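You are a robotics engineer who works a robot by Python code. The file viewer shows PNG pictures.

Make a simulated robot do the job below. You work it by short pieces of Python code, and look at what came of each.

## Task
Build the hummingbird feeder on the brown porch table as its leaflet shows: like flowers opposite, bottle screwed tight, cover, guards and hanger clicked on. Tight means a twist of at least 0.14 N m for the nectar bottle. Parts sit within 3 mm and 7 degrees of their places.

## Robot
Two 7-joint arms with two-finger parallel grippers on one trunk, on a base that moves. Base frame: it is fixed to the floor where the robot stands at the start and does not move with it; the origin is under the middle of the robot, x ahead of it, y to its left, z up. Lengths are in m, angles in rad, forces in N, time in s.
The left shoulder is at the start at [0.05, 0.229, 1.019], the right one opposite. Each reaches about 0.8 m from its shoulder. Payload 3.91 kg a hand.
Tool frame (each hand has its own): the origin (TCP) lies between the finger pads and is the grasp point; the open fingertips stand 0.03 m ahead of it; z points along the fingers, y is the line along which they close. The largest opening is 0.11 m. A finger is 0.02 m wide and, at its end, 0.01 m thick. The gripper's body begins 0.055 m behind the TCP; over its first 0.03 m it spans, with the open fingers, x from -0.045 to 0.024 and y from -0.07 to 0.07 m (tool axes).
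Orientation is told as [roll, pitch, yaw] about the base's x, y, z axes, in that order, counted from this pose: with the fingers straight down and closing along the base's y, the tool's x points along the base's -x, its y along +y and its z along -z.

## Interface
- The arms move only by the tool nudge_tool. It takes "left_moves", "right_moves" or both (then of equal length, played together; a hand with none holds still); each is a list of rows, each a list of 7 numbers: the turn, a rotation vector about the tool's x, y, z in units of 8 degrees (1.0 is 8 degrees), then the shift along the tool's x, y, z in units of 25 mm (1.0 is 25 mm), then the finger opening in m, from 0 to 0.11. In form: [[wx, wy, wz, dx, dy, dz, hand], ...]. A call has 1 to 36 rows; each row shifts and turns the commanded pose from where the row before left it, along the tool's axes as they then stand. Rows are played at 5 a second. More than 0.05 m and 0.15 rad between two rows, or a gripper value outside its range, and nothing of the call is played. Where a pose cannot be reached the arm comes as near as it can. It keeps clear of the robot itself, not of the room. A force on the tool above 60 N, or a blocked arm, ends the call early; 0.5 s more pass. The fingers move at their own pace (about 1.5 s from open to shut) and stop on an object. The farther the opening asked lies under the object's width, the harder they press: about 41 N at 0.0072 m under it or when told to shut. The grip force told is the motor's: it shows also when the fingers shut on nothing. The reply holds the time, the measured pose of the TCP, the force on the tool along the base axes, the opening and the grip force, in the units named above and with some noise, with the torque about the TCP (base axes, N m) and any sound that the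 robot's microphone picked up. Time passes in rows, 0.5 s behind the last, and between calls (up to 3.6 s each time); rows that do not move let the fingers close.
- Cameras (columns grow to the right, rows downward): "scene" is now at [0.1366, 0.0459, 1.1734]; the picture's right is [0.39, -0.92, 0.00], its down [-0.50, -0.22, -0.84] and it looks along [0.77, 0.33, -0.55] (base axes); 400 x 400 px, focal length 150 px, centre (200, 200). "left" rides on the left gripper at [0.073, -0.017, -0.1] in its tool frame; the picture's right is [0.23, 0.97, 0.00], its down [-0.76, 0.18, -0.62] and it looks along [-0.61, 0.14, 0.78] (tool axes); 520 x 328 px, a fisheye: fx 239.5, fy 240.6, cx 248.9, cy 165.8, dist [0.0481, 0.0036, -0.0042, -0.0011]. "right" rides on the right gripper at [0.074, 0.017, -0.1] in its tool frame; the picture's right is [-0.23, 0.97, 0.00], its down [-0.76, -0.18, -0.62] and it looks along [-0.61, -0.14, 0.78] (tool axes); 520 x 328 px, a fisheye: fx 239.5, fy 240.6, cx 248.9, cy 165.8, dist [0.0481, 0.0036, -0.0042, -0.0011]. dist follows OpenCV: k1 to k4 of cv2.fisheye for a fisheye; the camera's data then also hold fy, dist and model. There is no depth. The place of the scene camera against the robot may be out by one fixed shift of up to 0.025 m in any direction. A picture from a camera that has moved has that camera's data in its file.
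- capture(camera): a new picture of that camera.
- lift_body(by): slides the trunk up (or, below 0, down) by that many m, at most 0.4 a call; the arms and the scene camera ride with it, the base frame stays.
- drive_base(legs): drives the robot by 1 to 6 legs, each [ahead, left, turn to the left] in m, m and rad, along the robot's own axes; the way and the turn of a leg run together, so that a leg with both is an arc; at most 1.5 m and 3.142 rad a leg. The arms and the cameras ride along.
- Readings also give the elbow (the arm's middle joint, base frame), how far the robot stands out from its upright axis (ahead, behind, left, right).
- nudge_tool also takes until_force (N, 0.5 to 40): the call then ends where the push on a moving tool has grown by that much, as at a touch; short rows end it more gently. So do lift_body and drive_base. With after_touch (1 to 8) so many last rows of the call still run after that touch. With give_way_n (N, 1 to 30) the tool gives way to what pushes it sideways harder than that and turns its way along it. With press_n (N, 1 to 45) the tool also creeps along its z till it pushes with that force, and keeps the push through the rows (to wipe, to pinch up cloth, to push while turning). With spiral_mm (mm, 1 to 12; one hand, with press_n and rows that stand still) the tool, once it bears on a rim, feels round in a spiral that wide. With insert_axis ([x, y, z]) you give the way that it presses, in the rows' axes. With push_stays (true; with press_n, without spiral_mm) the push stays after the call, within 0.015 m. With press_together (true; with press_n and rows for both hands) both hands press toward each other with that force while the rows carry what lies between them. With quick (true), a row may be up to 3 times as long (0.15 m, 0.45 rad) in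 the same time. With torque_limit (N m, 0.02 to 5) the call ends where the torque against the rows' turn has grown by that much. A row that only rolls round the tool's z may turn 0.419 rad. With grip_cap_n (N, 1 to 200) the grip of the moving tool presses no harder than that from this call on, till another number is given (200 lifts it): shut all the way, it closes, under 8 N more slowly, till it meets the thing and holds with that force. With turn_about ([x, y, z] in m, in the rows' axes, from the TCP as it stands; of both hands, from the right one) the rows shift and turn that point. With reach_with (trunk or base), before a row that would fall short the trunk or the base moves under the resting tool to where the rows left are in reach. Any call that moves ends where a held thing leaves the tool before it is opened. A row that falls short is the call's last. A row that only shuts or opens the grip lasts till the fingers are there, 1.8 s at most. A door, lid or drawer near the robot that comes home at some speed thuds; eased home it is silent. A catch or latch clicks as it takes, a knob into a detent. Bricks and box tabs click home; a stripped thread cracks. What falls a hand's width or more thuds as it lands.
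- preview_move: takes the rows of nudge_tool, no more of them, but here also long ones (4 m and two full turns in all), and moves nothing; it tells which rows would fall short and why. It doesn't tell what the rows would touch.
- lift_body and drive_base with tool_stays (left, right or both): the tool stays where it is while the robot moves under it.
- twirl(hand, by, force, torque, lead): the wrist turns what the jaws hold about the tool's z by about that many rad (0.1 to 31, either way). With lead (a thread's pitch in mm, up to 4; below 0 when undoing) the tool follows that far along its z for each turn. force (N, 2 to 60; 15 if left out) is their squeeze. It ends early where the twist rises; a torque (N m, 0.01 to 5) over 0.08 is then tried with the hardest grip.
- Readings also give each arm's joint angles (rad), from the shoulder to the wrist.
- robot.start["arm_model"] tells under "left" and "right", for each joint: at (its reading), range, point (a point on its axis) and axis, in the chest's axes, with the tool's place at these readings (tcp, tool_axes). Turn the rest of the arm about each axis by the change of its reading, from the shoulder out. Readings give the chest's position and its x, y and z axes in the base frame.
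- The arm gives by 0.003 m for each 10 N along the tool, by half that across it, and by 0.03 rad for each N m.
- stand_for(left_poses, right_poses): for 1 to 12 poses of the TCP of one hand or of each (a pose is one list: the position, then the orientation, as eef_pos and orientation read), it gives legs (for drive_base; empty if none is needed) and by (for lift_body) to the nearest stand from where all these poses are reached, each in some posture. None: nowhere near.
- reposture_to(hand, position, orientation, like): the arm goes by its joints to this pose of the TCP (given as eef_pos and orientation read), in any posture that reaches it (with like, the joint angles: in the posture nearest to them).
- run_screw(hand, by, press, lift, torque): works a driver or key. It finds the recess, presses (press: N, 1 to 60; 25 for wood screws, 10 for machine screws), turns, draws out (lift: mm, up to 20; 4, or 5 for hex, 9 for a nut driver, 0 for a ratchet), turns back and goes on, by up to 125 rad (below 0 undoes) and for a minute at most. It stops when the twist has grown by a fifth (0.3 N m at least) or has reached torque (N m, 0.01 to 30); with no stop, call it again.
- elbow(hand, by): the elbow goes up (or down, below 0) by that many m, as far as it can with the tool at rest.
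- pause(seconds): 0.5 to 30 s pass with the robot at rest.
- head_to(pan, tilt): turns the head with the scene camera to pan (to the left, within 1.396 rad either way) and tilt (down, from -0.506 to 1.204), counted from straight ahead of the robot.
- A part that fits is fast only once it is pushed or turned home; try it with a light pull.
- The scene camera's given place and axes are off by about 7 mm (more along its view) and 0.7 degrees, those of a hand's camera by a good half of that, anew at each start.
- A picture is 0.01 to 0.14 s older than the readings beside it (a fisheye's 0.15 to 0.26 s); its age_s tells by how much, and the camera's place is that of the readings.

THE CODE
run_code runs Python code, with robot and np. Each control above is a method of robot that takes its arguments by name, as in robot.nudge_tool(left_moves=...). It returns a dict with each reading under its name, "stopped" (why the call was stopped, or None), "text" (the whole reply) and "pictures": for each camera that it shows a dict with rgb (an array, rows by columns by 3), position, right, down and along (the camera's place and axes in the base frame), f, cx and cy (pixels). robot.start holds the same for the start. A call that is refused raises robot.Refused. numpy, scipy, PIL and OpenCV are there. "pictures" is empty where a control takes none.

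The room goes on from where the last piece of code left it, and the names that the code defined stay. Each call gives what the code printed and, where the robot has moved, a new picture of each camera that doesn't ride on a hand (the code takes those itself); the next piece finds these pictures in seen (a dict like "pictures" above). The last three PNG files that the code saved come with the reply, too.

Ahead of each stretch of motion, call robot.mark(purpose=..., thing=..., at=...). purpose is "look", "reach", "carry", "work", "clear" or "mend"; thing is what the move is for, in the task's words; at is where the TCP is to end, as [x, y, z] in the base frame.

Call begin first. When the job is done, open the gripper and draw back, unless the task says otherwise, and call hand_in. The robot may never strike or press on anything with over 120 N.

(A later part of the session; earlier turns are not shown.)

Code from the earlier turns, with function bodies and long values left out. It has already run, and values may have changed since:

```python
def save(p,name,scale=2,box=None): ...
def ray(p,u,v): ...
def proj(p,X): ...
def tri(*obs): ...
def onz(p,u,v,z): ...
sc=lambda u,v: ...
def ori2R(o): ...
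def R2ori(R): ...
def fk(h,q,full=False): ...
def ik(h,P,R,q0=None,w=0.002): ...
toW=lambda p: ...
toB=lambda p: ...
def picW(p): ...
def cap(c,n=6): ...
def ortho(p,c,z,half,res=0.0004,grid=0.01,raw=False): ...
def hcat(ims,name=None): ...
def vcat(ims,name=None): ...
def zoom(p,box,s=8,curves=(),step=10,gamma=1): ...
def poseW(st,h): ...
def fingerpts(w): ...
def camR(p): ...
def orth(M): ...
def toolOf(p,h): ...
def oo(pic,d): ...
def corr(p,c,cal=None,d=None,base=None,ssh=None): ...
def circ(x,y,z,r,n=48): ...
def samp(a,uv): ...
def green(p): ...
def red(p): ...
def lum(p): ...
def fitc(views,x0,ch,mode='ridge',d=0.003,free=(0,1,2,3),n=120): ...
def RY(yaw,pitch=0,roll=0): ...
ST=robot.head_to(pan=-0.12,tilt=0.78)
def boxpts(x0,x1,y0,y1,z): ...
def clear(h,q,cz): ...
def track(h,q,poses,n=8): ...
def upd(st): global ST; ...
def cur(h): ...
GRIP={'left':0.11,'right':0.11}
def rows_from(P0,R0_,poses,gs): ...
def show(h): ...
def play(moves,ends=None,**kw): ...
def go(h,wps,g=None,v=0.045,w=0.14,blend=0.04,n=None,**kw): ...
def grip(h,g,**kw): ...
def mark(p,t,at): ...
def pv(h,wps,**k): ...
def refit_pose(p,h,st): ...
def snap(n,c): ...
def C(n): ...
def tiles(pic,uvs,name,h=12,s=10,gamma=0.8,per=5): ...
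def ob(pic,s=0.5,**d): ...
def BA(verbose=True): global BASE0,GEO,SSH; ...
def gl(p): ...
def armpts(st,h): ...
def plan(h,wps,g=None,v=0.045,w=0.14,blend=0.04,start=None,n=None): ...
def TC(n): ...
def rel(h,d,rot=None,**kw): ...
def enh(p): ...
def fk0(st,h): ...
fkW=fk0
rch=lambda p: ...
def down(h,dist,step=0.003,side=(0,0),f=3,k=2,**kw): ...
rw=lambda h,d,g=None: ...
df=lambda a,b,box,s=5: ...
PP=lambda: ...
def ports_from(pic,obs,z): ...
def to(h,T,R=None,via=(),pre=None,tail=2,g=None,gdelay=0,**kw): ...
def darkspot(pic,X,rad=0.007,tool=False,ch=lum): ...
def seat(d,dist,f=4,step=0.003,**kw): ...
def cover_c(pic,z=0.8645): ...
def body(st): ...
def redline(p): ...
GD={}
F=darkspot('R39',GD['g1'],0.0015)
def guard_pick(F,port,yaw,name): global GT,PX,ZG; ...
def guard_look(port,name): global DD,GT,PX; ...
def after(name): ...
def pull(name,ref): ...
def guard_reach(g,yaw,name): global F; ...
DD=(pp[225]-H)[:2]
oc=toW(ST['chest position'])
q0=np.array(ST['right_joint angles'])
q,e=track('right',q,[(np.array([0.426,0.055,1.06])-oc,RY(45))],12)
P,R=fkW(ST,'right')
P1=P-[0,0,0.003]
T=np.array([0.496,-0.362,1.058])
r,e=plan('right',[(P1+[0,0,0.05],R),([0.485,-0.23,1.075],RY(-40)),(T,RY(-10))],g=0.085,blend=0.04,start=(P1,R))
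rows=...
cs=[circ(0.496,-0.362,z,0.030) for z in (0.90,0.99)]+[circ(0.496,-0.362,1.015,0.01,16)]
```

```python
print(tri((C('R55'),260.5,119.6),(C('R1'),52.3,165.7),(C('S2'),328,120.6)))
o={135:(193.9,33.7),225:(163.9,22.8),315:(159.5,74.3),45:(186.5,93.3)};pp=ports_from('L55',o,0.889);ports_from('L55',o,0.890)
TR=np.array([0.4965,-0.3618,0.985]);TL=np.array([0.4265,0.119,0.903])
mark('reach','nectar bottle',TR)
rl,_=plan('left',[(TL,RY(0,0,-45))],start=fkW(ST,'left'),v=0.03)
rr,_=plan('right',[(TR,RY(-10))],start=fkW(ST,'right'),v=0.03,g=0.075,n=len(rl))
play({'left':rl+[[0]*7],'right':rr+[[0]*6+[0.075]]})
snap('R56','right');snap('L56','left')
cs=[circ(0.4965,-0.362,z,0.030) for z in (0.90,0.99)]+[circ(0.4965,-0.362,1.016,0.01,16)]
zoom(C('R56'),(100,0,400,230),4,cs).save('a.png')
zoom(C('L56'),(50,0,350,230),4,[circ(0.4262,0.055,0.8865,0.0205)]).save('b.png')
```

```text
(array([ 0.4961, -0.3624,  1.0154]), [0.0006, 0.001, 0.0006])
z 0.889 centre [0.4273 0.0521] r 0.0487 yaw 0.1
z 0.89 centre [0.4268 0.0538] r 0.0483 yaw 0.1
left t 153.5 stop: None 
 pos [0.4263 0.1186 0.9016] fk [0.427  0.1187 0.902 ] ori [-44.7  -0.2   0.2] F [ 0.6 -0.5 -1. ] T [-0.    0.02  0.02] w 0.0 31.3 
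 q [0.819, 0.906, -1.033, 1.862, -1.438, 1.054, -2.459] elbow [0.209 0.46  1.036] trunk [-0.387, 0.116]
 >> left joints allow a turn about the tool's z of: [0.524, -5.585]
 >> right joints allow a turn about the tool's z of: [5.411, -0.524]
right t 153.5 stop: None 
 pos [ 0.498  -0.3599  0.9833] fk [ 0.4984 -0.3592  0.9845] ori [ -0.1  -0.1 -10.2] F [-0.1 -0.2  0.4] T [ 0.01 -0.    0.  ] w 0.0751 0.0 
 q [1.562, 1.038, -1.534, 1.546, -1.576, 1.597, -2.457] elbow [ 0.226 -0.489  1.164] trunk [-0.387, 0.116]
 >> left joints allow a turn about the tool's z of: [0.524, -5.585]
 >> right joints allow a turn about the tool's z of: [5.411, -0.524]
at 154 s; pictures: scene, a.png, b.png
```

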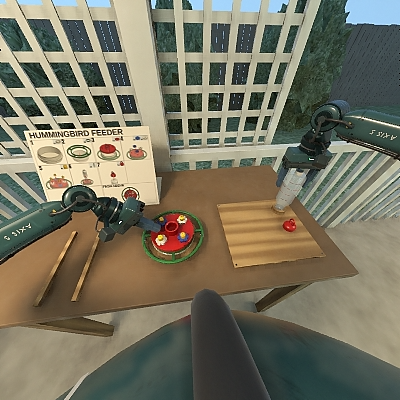

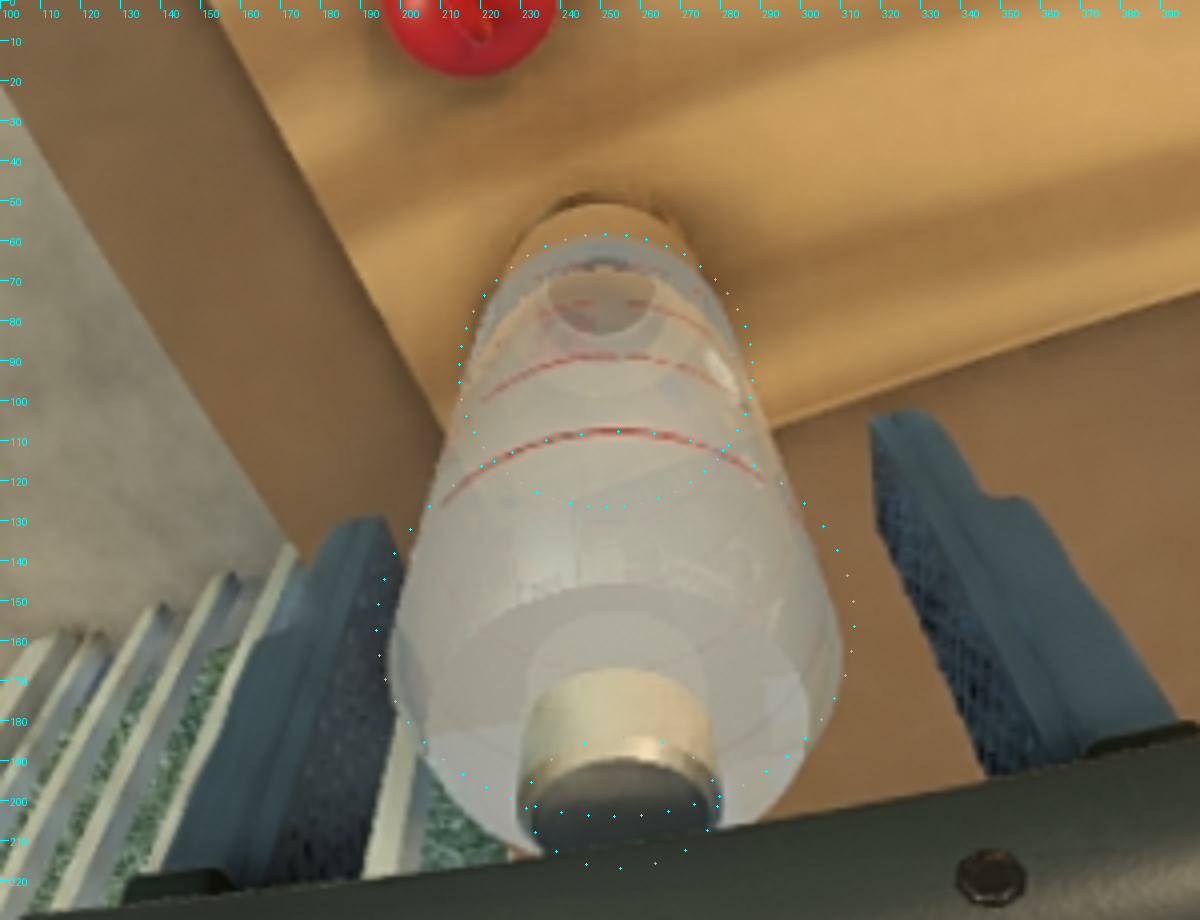

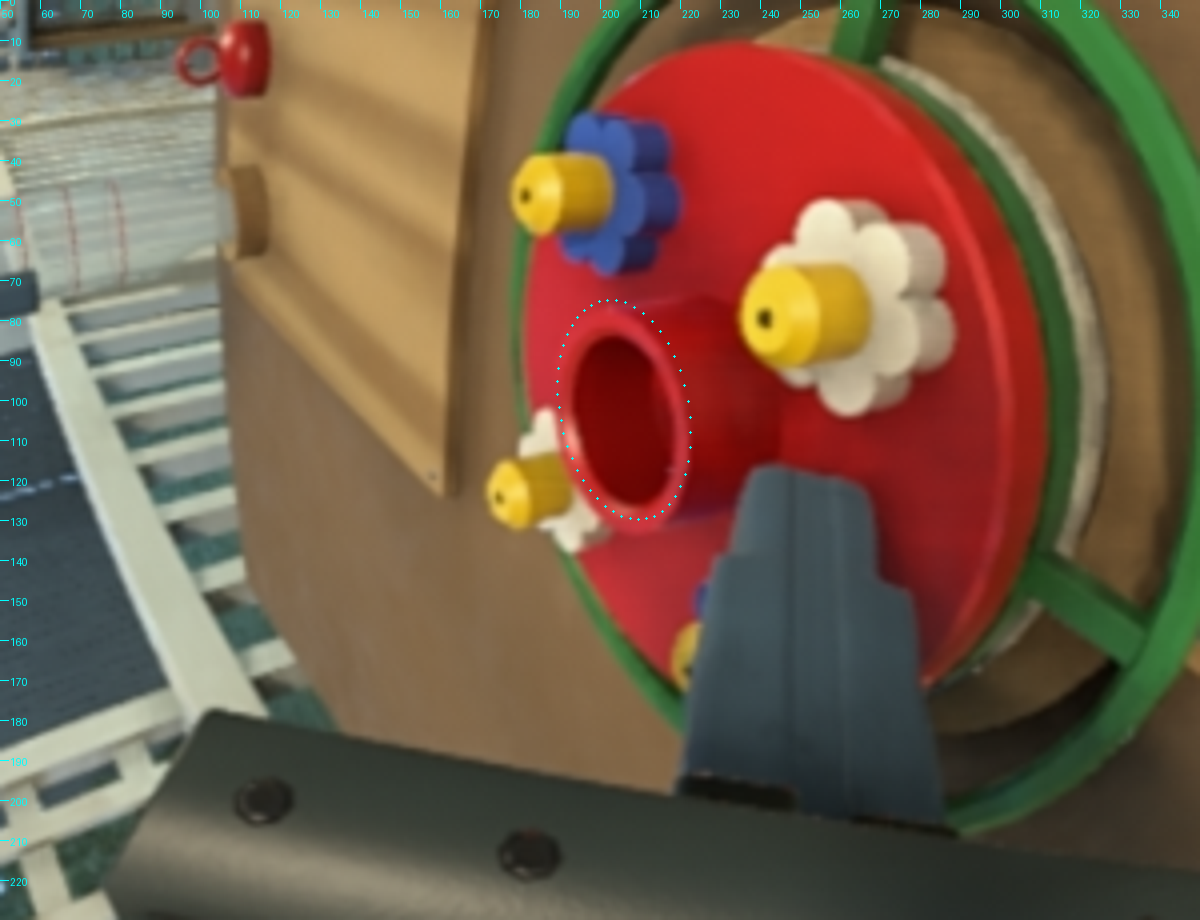

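```python
for z in(0.911,0.934,0.958,0.982):
    print(fitc([C('R56'),C('R1'),C('S2'),C('R55'),C('R14')],[0.4963,-0.362,z,0.0295],redline,d=0.002,n=200))
tr=lambda p:-np.asarray(p['rgb'],float).mean(-1)/255
hold=fitc([C('R14'),C('R29')],[0.496,-0.362,0.843,0.025],lum,mode='edge',d=0.001);print(hold)
hcat([ortho(C(n),(0.496,-0.362),hold[2],0.04,0.0002,0.01) for n in('R14','R29','R56')],'a.png')
hcat([ortho(C(n),(0.496,-0.362),1.016,0.02,0.0001,0.005) for n in('R55','R56','R1')],'b.png')
```

```text
[ 0.4939 -0.3616  0.9087  0.0293]
[ 0.498  -0.3631  0.9314  0.0285]
[ 0.4983 -0.3629  0.9567  0.0286]
[ 0.4926 -0.3616  0.9843  0.0286]
[ 0.4954 -0.3636  0.8438  0.0256]
at 154 s; pictures: a.png, b.png
```

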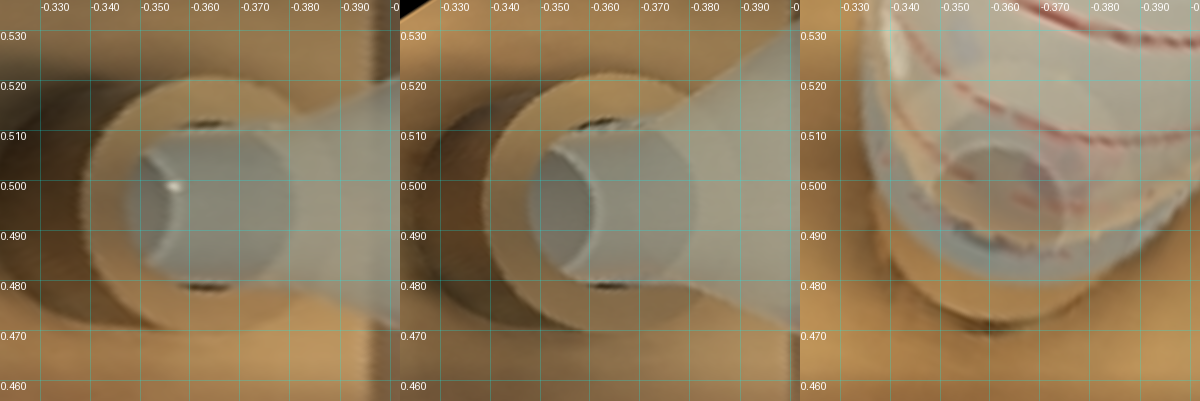

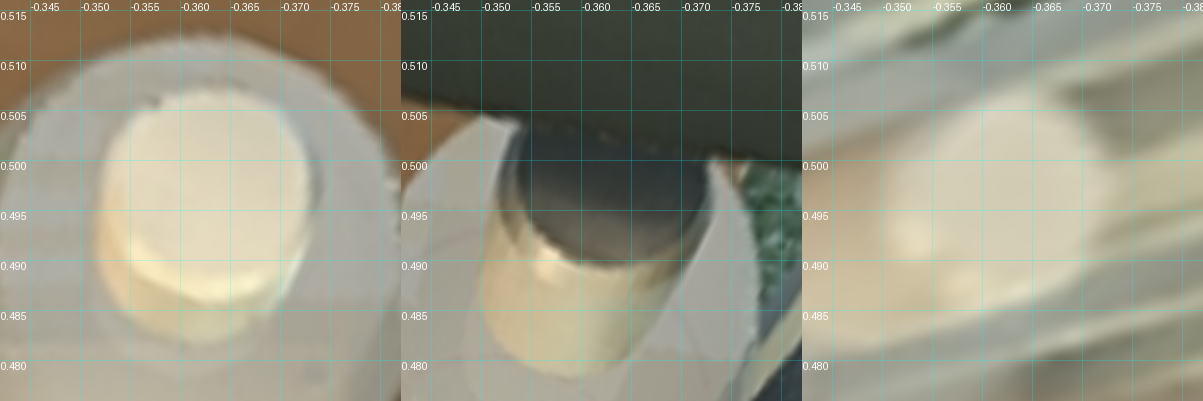

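```python
mark('work','cover',[0.427,0.1187,0.892])
play({'left':[rw('left',[0,0,-0.0025])]*8},until_force=4)
play({'left':[rw('left',[0,0,-0.0012])]*2+[rw('left',[0,0,0])]*2,'right':[rw('right',[-0.0005,-0.0016,0],0.066)]*2+[rw('right',[0,0,0],0.0)]*2})
snap('R57','right');snap('L57','left')
P,R=fkW(ST,'right')
cs=[circ(*P[:2],z,0.0287) for z in (0.90,0.982)]+[circ(*P[:2],1.017,0.0095,16)]
zoom(C('R57'),(100,0,400,230),4,cs).save('a.png')
zoom(C('L57'),(100,0,400,230),4,[circ(0.4262,0.055,0.8865,0.0205)]).save('b.png')
```

```text
left t 155.2 stop: stopped in row 6 (left hand): the force on the tool changed by as much as was asked; the commanded pose now lies on the row's line, as far along as the tool got 
 pos [0.4257 0.1193 0.8948] fk [0.4254 0.119  0.894 ] ori [-45.   -0.1   0.2] F [-0.1 -0.6  1.3] T [-0.01 -0.04 -0.04] w 0.0 32.1 
 q [0.803, 0.904, -1.037, 1.854, -1.442, 1.044, -2.475] elbow [0.21  0.46  1.031] trunk [-0.386, 0.117]
 >> left joints allow a turn about the tool's z of: [0.524, -5.585]
 >> stopped in row 6 (left hand): the force on the tool changed by as much as was asked; the commanded pose now lies on the row's line, as far along as the tool got
left t 156.3 stop: None 
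 pos [0.4261 0.1193 0.8943] fk [0.4265 0.1193 0.8943] ori [-45.    0.   -0.1] F [-2.2  0.9  4.6] T [-0.04  0.07 -0.05] w 0.0 32.2 
 q [0.803, 0.902, -1.035, 1.847, -1.435, 1.045, -2.485] elbow [0.209 0.46  1.034] trunk [-0.386, 0.117]
 >> left joints allow a turn about the tool's z of: [0.524, -5.585]
 >> right joints allow a turn about the tool's z of: [5.411, -0.524]
right t 156.3 stop: None 
 pos [ 0.4968 -0.3636  0.9842] fk [ 0.4972 -0.3635  0.9854] ori [  0.   -0.2 -10.2] F [-0.4  0.3 -0.5] T [ 0.05 -0.01  0.  ] w 0.0538 40.4 
 q [1.562, 1.047, -1.532, 1.546, -1.578, 1.597, -2.466] elbow [ 0.223 -0.491  1.168] trunk [-0.386, 0.117]
 >> left joints allow a turn about the tool's z of: [0.524, -5.585]
 >> right joints allow a turn about the tool's z of: [5.411, -0.524]
at 156 s; pictures: scene, a.png, b.png
```

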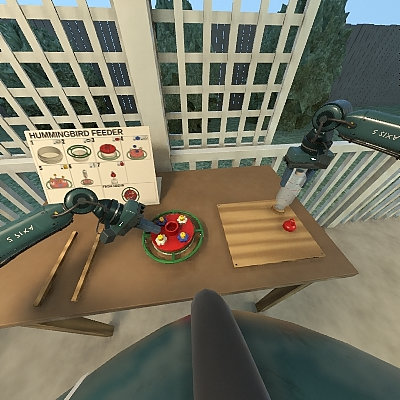

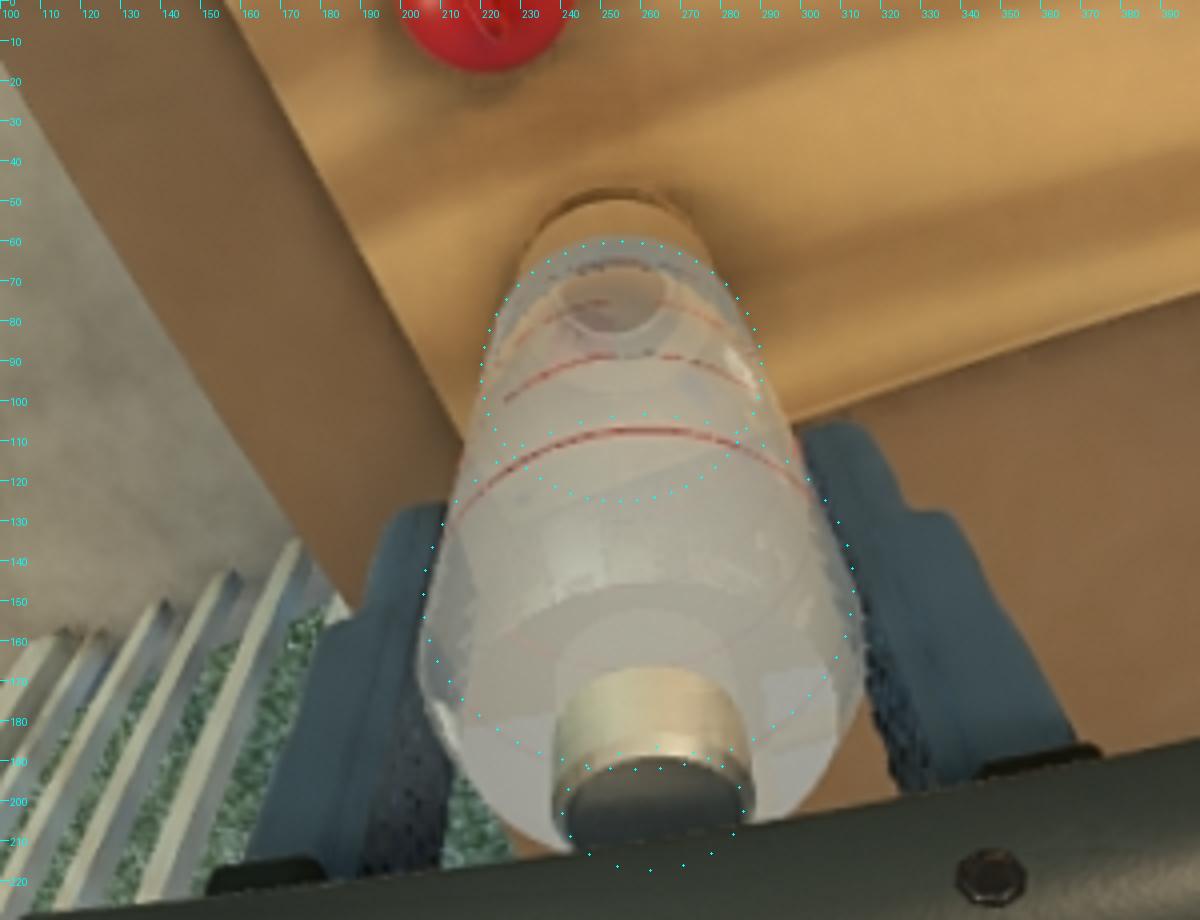

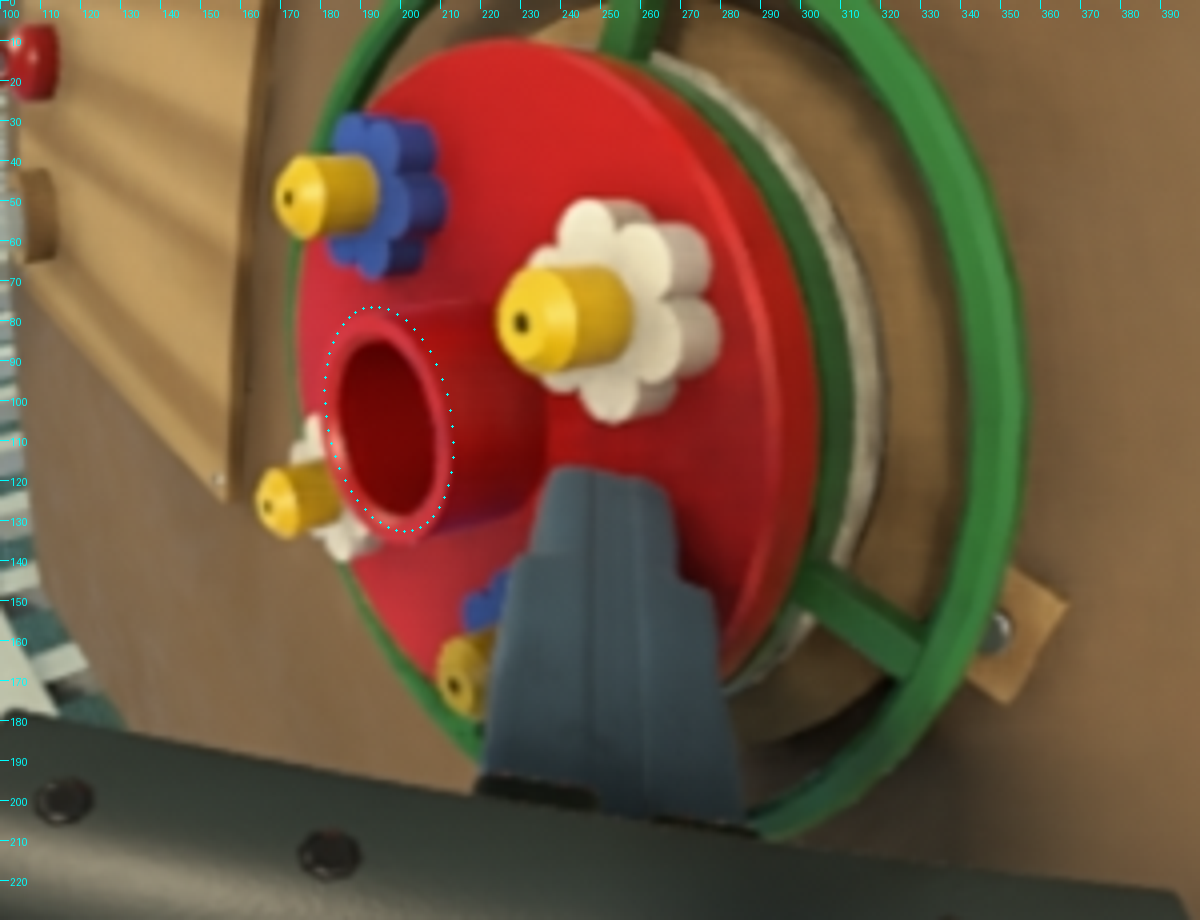

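```python
P=fkW(ST,'right')[0];ZB=P[2];T=np.array([0.427,0.0548,ZB+0.066])
mark('carry','nectar bottle',T-[0,0,0.02])
to('right',T,RY(45),via=[P+[0,0,0.095],T+[0,0,0.03]],blend=0.03,v=0.04)
snap('R58','right');snap('L58','left');snap('S58','scene');show('left')
P,R=fkW(ST,'right');N=P+R@[0,0,ZB-0.8275];print(N)
zoom(C('R58'),(130,0,400,200),4,[circ(0.427,0.0548,0.8645,0.0685),circ(*N,0.0155)]).save('a.png')
zoom(C('L58'),(100,30,280,180),6,[circ(0.427,0.0548,0.8865,0.0205),circ(*N,0.0155,24)]).save('b.png')
```

```text
right t 160.2 stop: None 
 pos [0.4262 0.0549 1.0499] fk [0.4257 0.0549 1.0504] ori [ 0.3  0.1 45.1] F [ 0.5  0.1 -1.1] T [ 0.02 -0.01  0.  ] w 0.0541 40.3 
 q [1.682, 0.082, -1.473, 1.484, -1.464, 1.684, -2.517] elbow [ 0.361 -0.235  1.202] trunk [-0.386, 0.117]
 >> right joints allow a turn about the tool's z of: [5.585, -0.349]
left t 160.2 stop: None 
 pos [0.4258 0.1185 0.8942] fk [0.426  0.1188 0.8941] ori [-45.2  -0.1  -0.1] F [-1.6  1.3  4. ] T [-0.04  0.09 -0.04] w 0.0 31.8 
 q [0.801, 0.901, -1.035, 1.847, -1.435, 1.045, -2.487] elbow [0.209 0.46  1.034] trunk [-0.386, 0.117]
 >> right joints allow a turn about the tool's z of: [5.585, -0.349]
[0.42504424 0.05540823 0.89245709]
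at 160 s; pictures: scene, a.png, b.png
```

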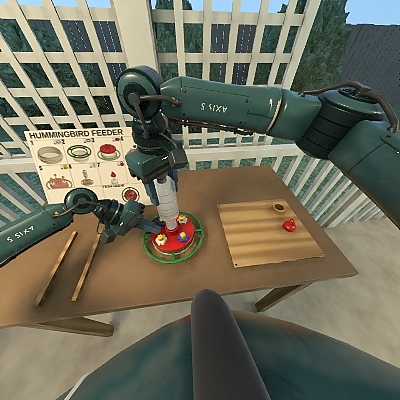

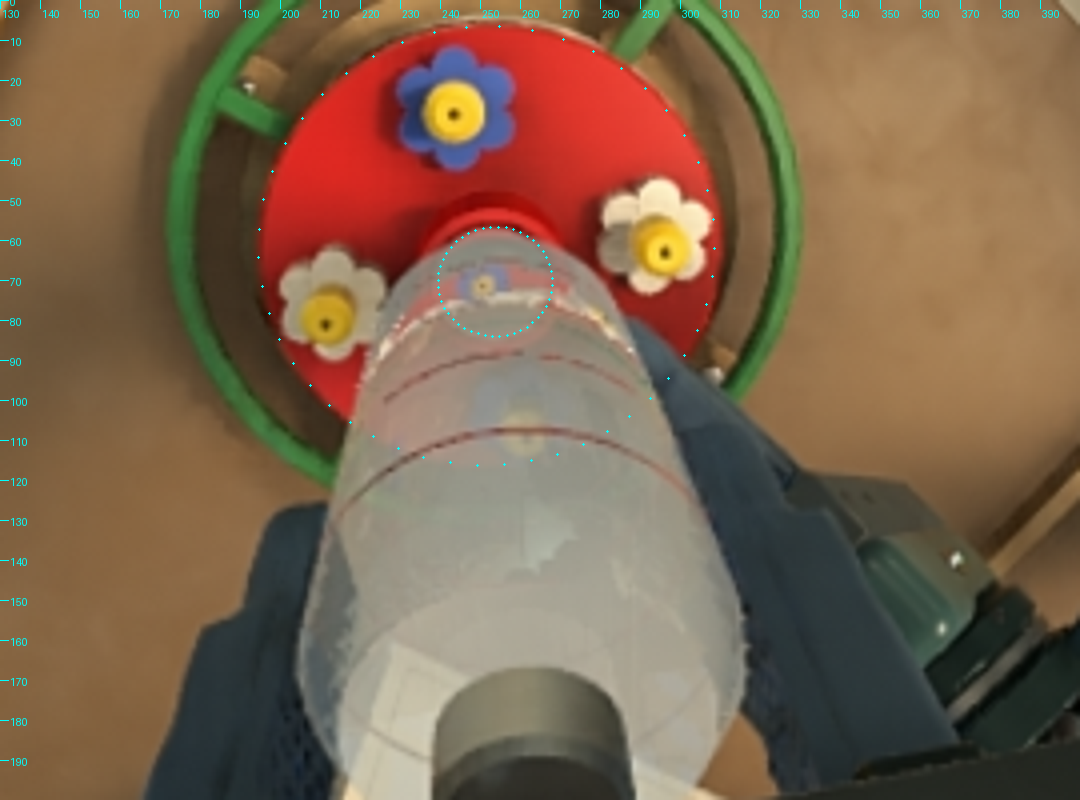

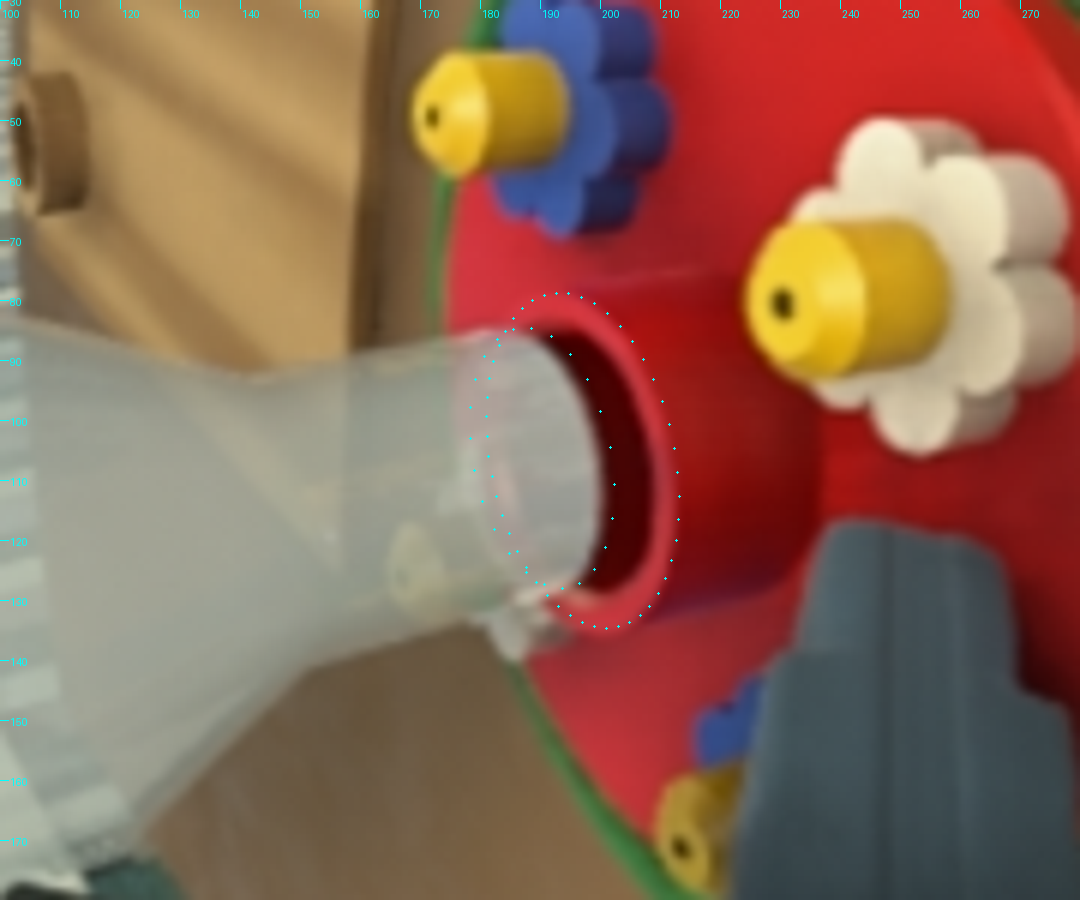

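```python
pp=ports_from('R58',{225:(243.4,28.6),135:(296.2,63.2),315:(211.5,81)},0.8895)
c=np.mean(list(pp.values()),0);d=(c-N)[:2];print(d)
d=(d+[0.0016,-0.0004])/2*0.85
seat(d,0.03,f=5,step=0.0025)
snap('R59','right');snap('L59','left');show('left')
P,R=fkW(ST,'right');N=P+R@[0,0,ZB-0.8275];print(N)
zoom(C('L59'),(100,30,280,180),6,[circ(0.427,0.0548,0.8865,0.0205),circ(*N,0.0155,24)]).save('b.png')
```

```text
z 0.8895 centre [0.4267 0.0559] r 0.0479 yaw 0.0
[0.00166019 0.0004539 ]
right t 163.0 stop: stopped in row 11 (right hand): the force on the tool changed by as much as was asked; the commanded pose now lies on the row's line, as far along as the tool got 
 pos [0.4278 0.0552 1.0316] fk [0.4278 0.0556 1.0317] ori [ 0.2  0.1 45.1] F [-1.8  0.7  0.7] T [0.15 0.16 0.02] w 0.0541 41.3 
 q [1.653, 0.082, -1.497, 1.487, -1.492, 1.656, -2.519] elbow [ 0.361 -0.234  1.193] trunk [-0.387, 0.116]
 >> right joints allow a turn about the tool's z of: [5.585, -0.349]
 >> stopped in row 11 (right hand): the force on the tool changed by as much as was asked; the commanded pose now lies on the row's line, as far along as the tool got
left t 163.0 stop: stopped in row 11 (right hand): the force on the tool changed by as much as was asked; the commanded pose now lies on the row's line, as far along as the tool got 
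 pos [0.4263 0.1187 0.8938] fk [0.4269 0.1189 0.8949] ori [-45.1  -0.2   0.1] F [ 0.7 -0.7  1.3] T [-0.07 -0.01 -0.02] w 0.0 31.8 
 q [0.801, 0.902, -1.033, 1.848, -1.436, 1.042, -2.485] elbow [0.207 0.457 1.031] trunk [-0.387, 0.116]
 >> right joints allow a turn about the tool's z of: [5.585, -0.349]
 >> stopped in row 11 (right hand): the force on the tool changed by as much as was asked; the commanded pose now lies on the row's line, as far along as the tool got
[0.4272863  0.0559613  0.87378777]
at 163 s; pictures: scene, b.png
```

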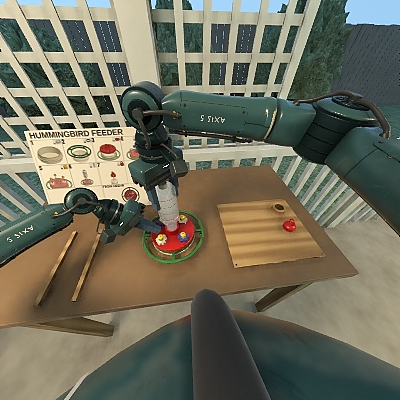

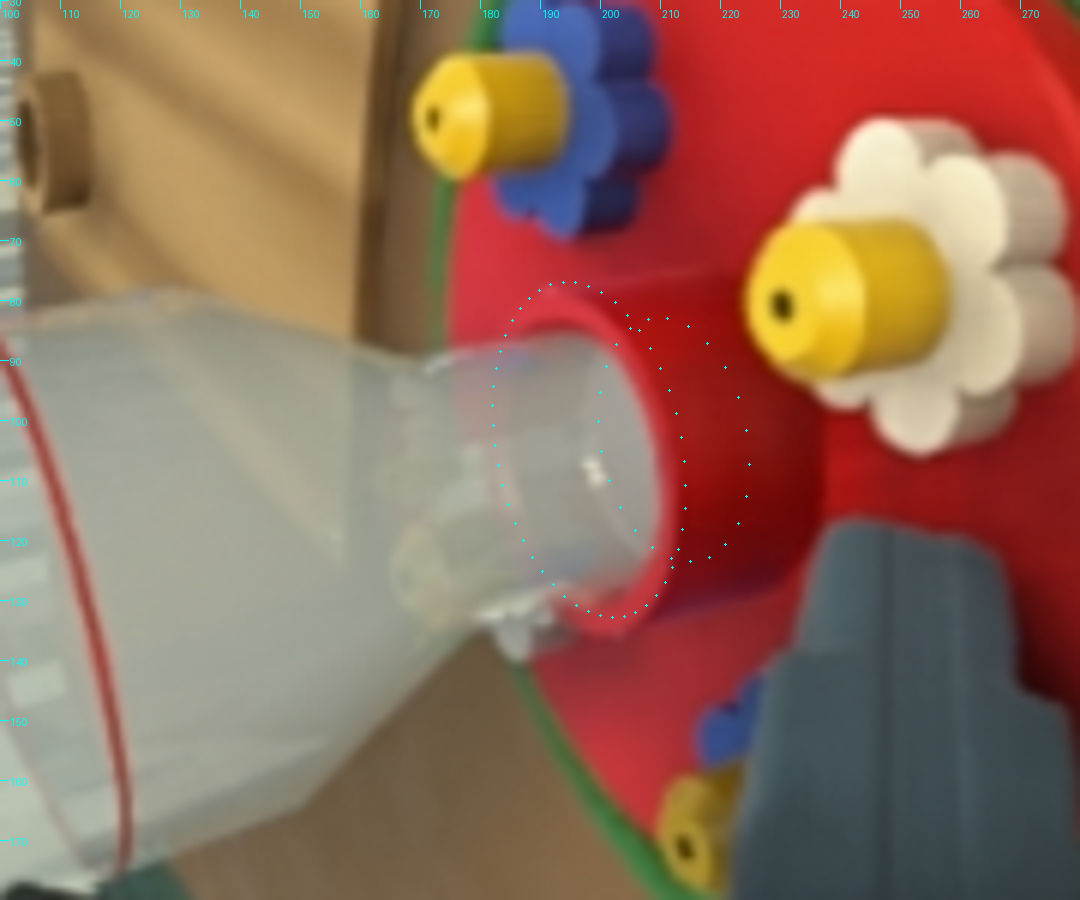

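```python
mark('work','cover',fkW(ST,'left')[0])
ax=[float(x) for x in fkW(ST,'left')[1].T@[0,0,-1.]]
try:
    play({'left':[[0.]*7]*5},press_n=12,push_stays=True,insert_axis=ax)
except robot.Refused as e:print('refused',e)
show('right')
snap('L60','left');snap('R60','right')
hcat([zoom(C('L60'),(100,0,360,200),3),df('L59','L60',(100,0,360,200),3)],'b.png')
```

```text
left t 164.2 stop: None 
 pos [0.4263 0.118  0.892 ] fk [0.4272 0.1191 0.8934] ori [-45.6  -0.4  -0. ] F [-0.7  1.7 10.8] T [-0.15  0.05 -0.02] w 0.0 31.8 
 q [0.794, 0.901, -1.031, 1.843, -1.431, 1.035, -2.499] elbow [0.208 0.462 1.029] trunk [-0.387, 0.116]
 >> left joints allow a turn about the tool's z of: [0.524, -5.585]
right t 164.2 stop: None 
 pos [0.4276 0.0548 1.0314] fk [0.4276 0.0556 1.0312] ori [ 0.2 -0.1 45.1] F [-1.   1.8 -0.4] T [0.17 0.08 0.  ] w 0.0541 40.5 
 q [1.651, 0.084, -1.497, 1.489, -1.494, 1.655, -2.519] elbow [ 0.36  -0.238  1.193] trunk [-0.387, 0.116]
 >> left joints allow a turn about the tool's z of: [0.524, -5.585]
at 164 s; pictures: scene, b.png
```

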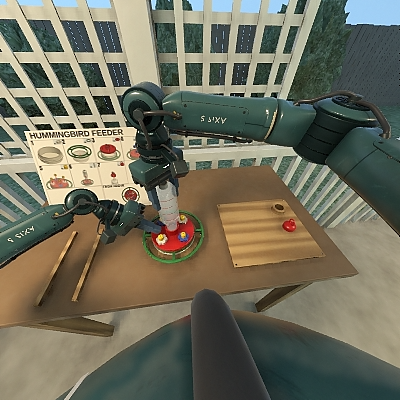

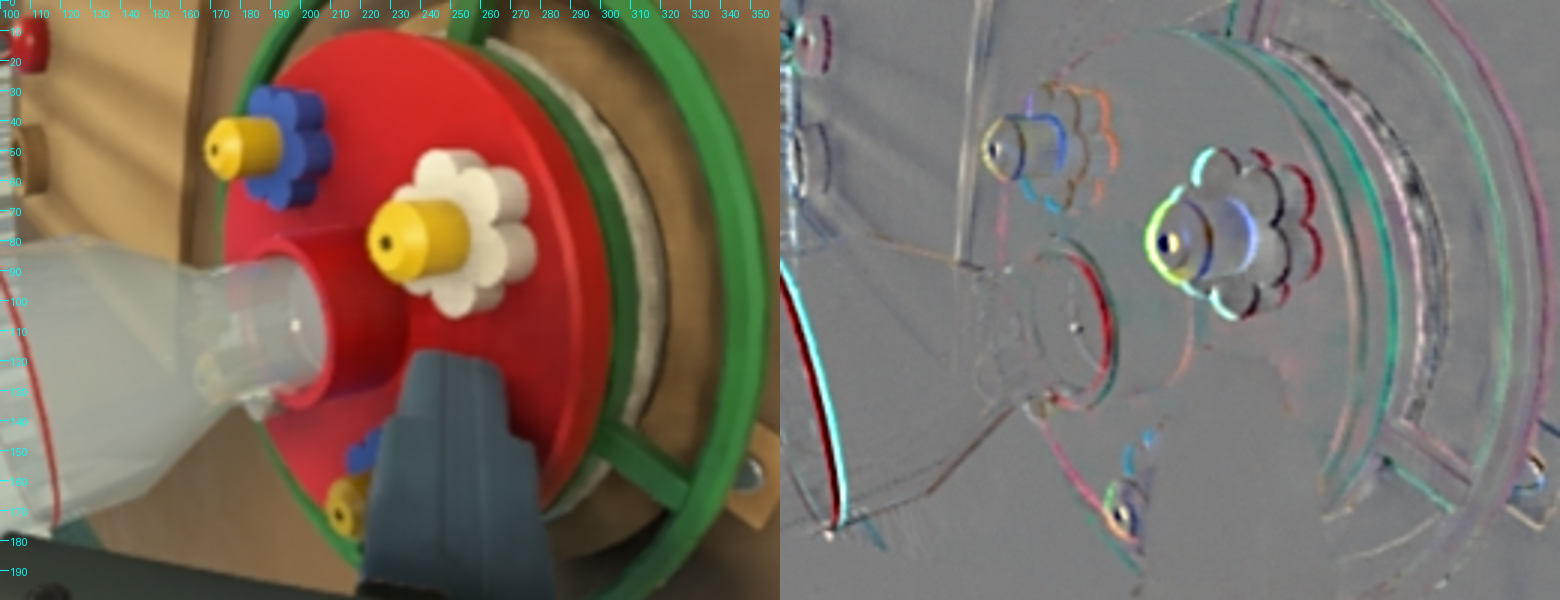

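```python
mark('work','nectar bottle',fkW(ST,'right')[0]-[0,0,0.006])
U=np.radians(8);turn=lambda a:[0,0,float(a/U),0,0,0,0.0]
play({'right':[turn(0.1),turn(0.18)]+[turn(0.24)]*14+[turn(0.12),turn(0.04)]},press_n=5,torque_limit=0.12)
show('left');snap('L61','left');snap('R61','right')
hcat([zoom(C('L61'),(100,0,360,200),3),df('L60','L61',(100,0,360,200),3)],'b.png')
```

```text
right t 168.2 stop: None 
 pos [0.4276 0.0556 1.0289] fk [0.4278 0.0553 1.0291] ori [   0.2   -0.2 -172.7] F [-2.3  0.6  5.6] T [0.02 0.04 0.06] w 0.0541 41.3 
 q [1.73, 0.082, -1.599, 1.484, -1.408, 1.574, 1.272] elbow [ 0.359 -0.237  1.214] trunk [-0.387, 0.116]
 >> right joints allow a turn about the tool's z of: [1.745, -4.189]
left t 168.2 stop: None 
 pos [0.4267 0.118  0.892 ] fk [0.4273 0.1186 0.8934] ori [-45.6  -0.5   0. ] F [-0.9  1.2 11.1] T [-0.15  0.05 -0.04] w 0.0 31.2 
 q [0.794, 0.899, -1.031, 1.841, -1.431, 1.035, -2.501] elbow [0.205 0.46  1.027] trunk [-0.387, 0.116]
 >> right joints allow a turn about the tool's z of: [1.745, -4.189]
at 168 s; pictures: scene, b.png
```

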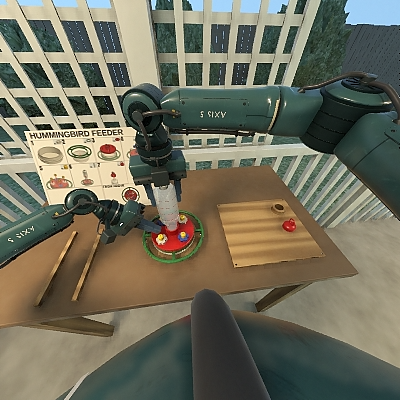

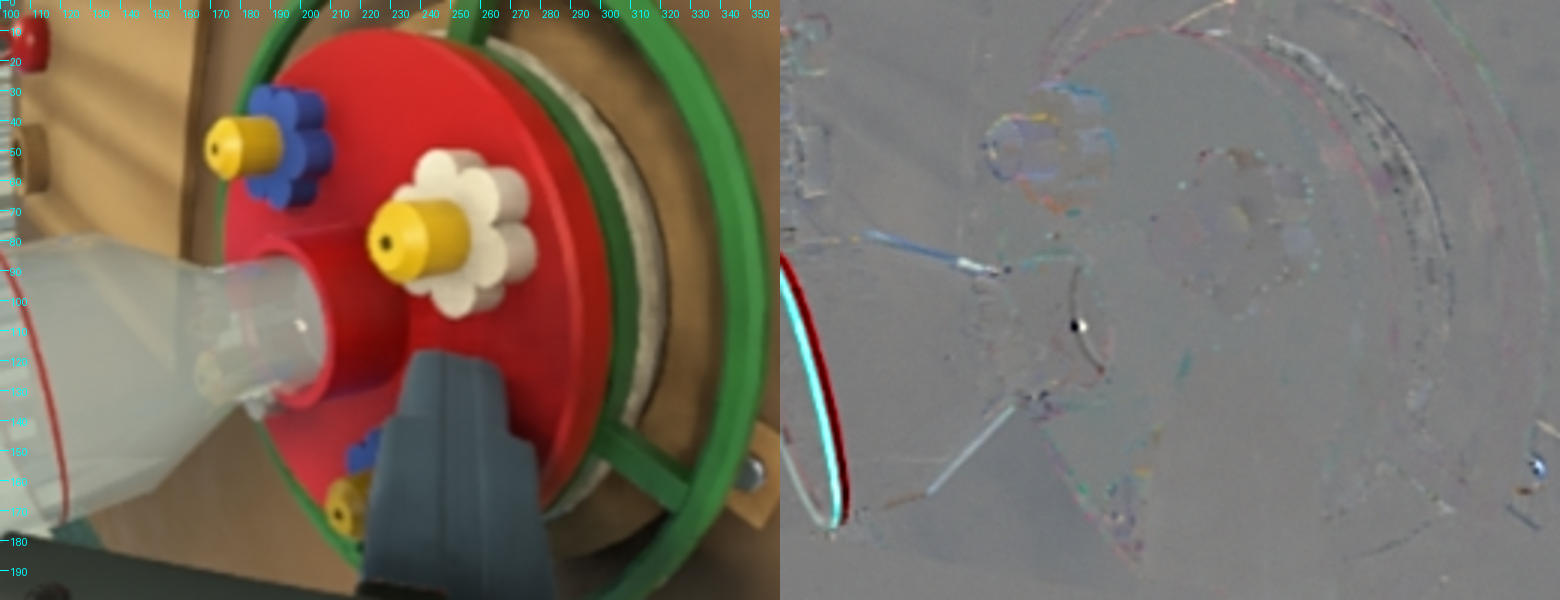

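```python
upd(robot.twirl(hand='right',by=13,force=15,torque=0.22,lead=3.5));show('right');show('left')
GRIP['right']=ST['right_gripper_width']
snap('L62','left');snap('R62','right')
hcat([zoom(C('L62'),(100,0,360,200),3),df('L61','L62',(100,0,360,200),3)],'b.png')
zoom(C('R62'),(100,0,400,230),3).save('a.png')
```

```text
right t 206.9 stop: the twist at the wrist rose to the torque asked for 
 pos [0.4266 0.0558 1.0222] fk [0.4272 0.0563 1.023 ] ori [  0.1   0.4 -71.8] F [-0.2 -0.4  0.6] T [ 0.01  0.01 -0.02] w 0.0685 0.1 
 q [1.639, 0.086, -1.508, 1.496, -1.504, 1.637, -0.473] elbow [ 0.362 -0.238  1.19 ] trunk [-0.387, 0.116]
 >> fingers rolled: 11.746
 >> strokes: 6
 >> stopped: the twist at the wrist rose to the torque asked for
left t 206.9 stop: the twist at the wrist rose to the torque asked for 
 pos [0.427  0.118  0.8929] fk [0.4279 0.1184 0.8933] ori [-45.6  -0.5   0.1] F [ 0.3  2.3 12.1] T [-0.15 -0.01 -0.01] w 0.0 31.5 
 q [0.794, 0.899, -1.031, 1.841, -1.431, 1.033, -2.501] elbow [0.205 0.46  1.027] trunk [-0.387, 0.116]
 >> fingers rolled: 11.746
 >> strokes: 6
 >> stopped: the twist at the wrist rose to the torque asked for
at 207 s; pictures: scene, b.png, a.png
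```

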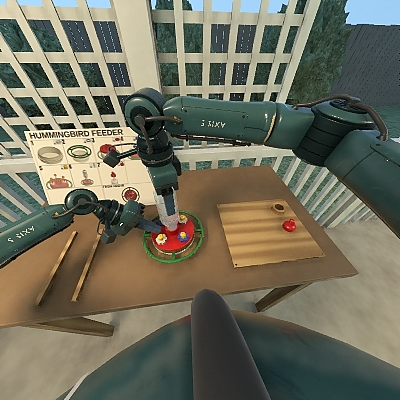

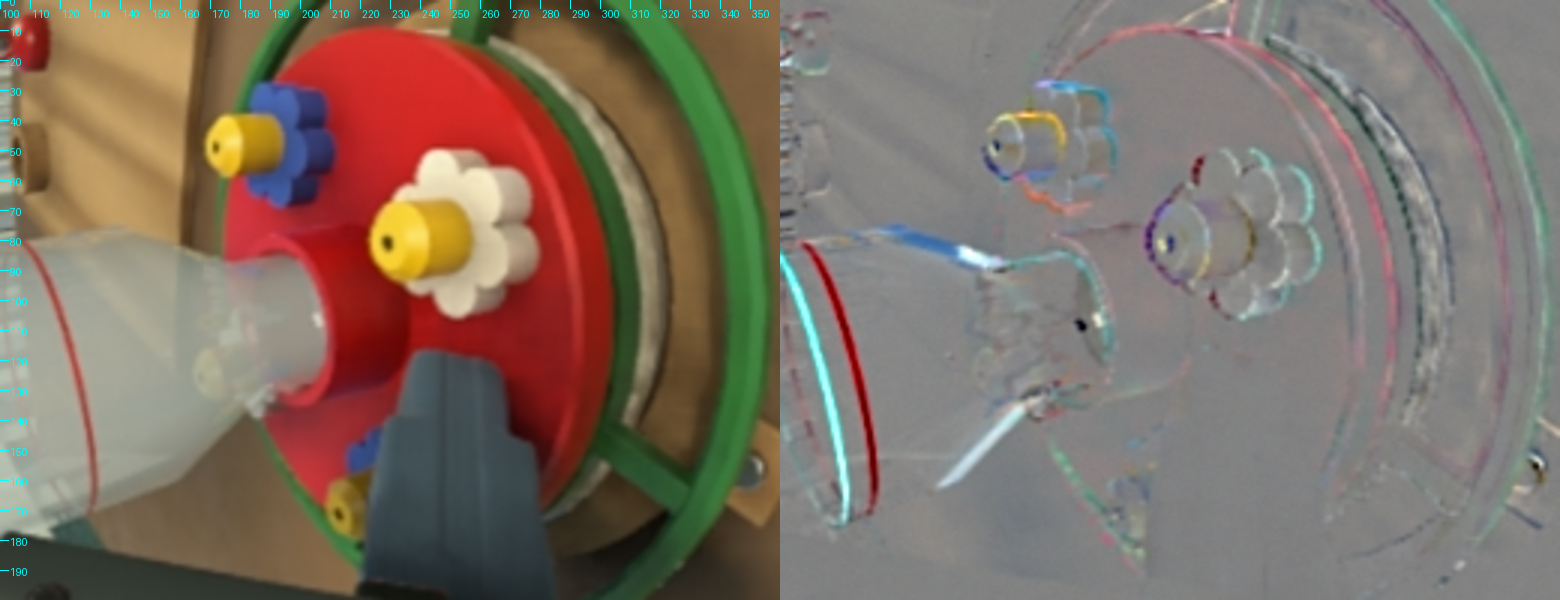

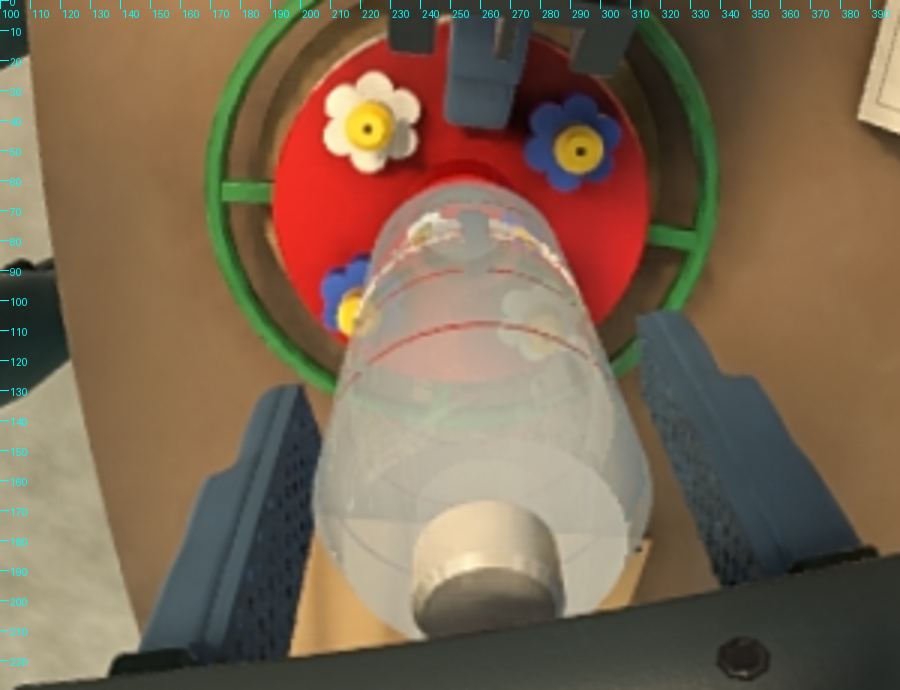

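```python
hb=fitc([C('R14'),C('R29'),C('R1'),C('S2'),C('R55'),C('R56')],[0.415,-0.362,0.84,0.021],red,mode='edge',d=0.001,free=(0,1,3));print(hb)
cs=[circ(*hb[:2],z,hb[3],24) for z in(0.8275,0.845)]+[np.array([[*hb[:2],z] for z in np.arange(0.85,0.891,0.01)])]
hcat([zoom(C('R29'),(350,120,420,195),7,cs),zoom(C('L56'),(85,0,125,35),14,cs),zoom(C('S2'),(295,180,325,210),14,cs)],'a.png')
pp=ports_from('R62',{135:(222.7,43),45:(293.5,50.4)},0.8895)
ortho(C('R62'),(0.427,0.056),1.0548,0.02,0.00005,0.005).save('b.png')
```

```text
[ 0.4123 -0.3606  0.84    0.0212]
z 0.8895 centre [0.4275 0.0553] r 0.0477 yaw -0.1
at 207 s; pictures: a.png, b.png
```

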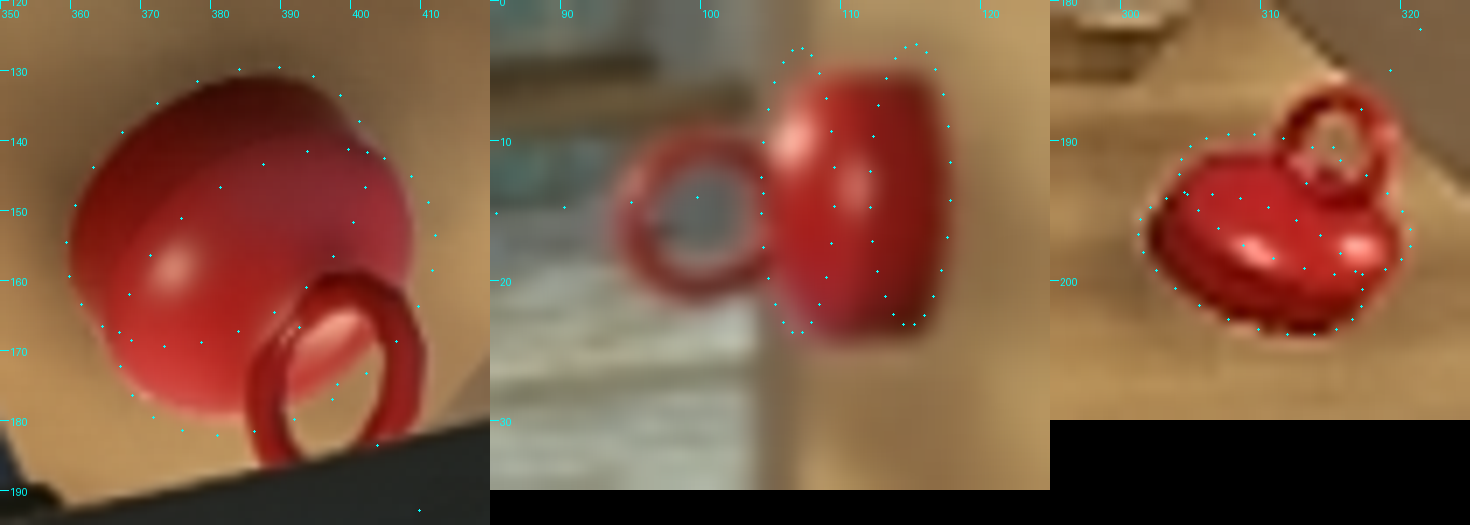

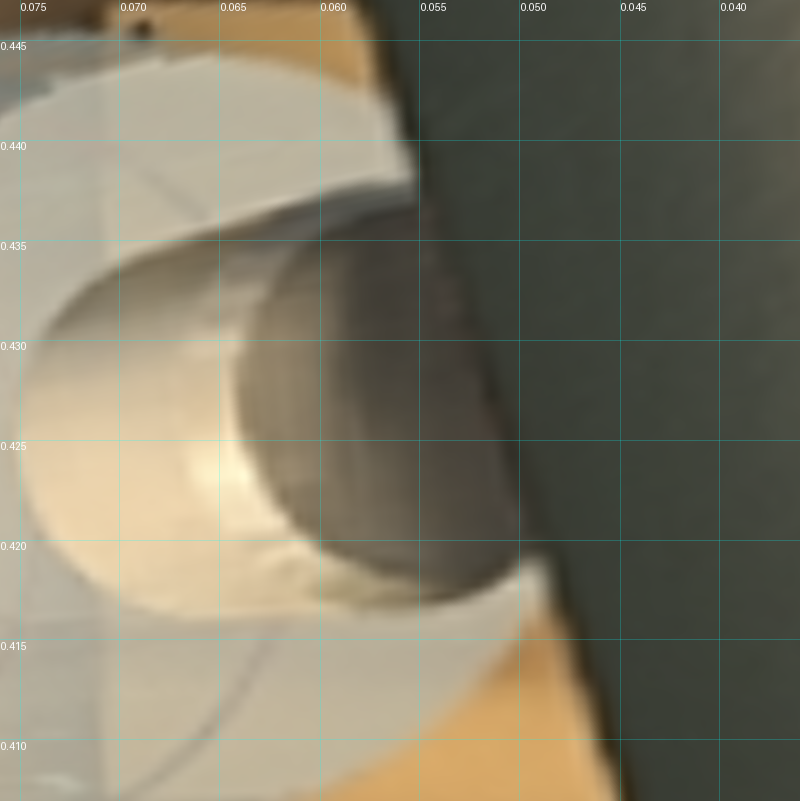

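```python
P=fkW(ST,'right')[0];T=np.array([0.4123,-0.3608,0.90])
mark('reach','hanger',[*T[:2],0.859])
to('right',T,RY(-70),via=[P+[0,0,0.08],[0.42,-0.06,1.095],T+[0,0,0.05]],g=0.054,gdelay=7,blend=0.03)
snap('R63','right');snap('S63','scene');show('left')
cs=[circ(0.4123,-0.3608,z,0.0205,36) for z in(0.8275,0.840)]
zoom(C('R63'),(190,60,330,170),7,cs).save('a.png')
```

```text
right t 210.5 stop: None 
 pos [ 0.4129 -0.3608  0.9001] fk [ 0.4128 -0.3608  0.8997] ori [  0.    0.1 -70.1] F [ 0.1 -0.2  0. ] T [ 0.01  0.01 -0.02] w 0.054 0.2 
 q [1.407, 1.257, -1.628, 1.878, -1.682, 1.384, -1.288] elbow [ 0.166 -0.52   1.146] trunk [-0.387, 0.116]
 >> right joints allow a turn about the tool's z of: [4.189, -1.571]
left t 210.5 stop: None 
 pos [0.427  0.118  0.8929] fk [0.4277 0.1187 0.8927] ori [-45.6  -0.5   0.1] F [ 0.3  1.5 11.2] T [-0.16  0.05 -0.01] w 0.0 31.3 
 q [0.792, 0.899, -1.031, 1.84, -1.431, 1.033, -2.501] elbow [0.207 0.46  1.031] trunk [-0.387, 0.116]
 >> right joints allow a turn about the tool's z of: [4.189, -1.571]
at 211 s; pictures: scene, a.png
```

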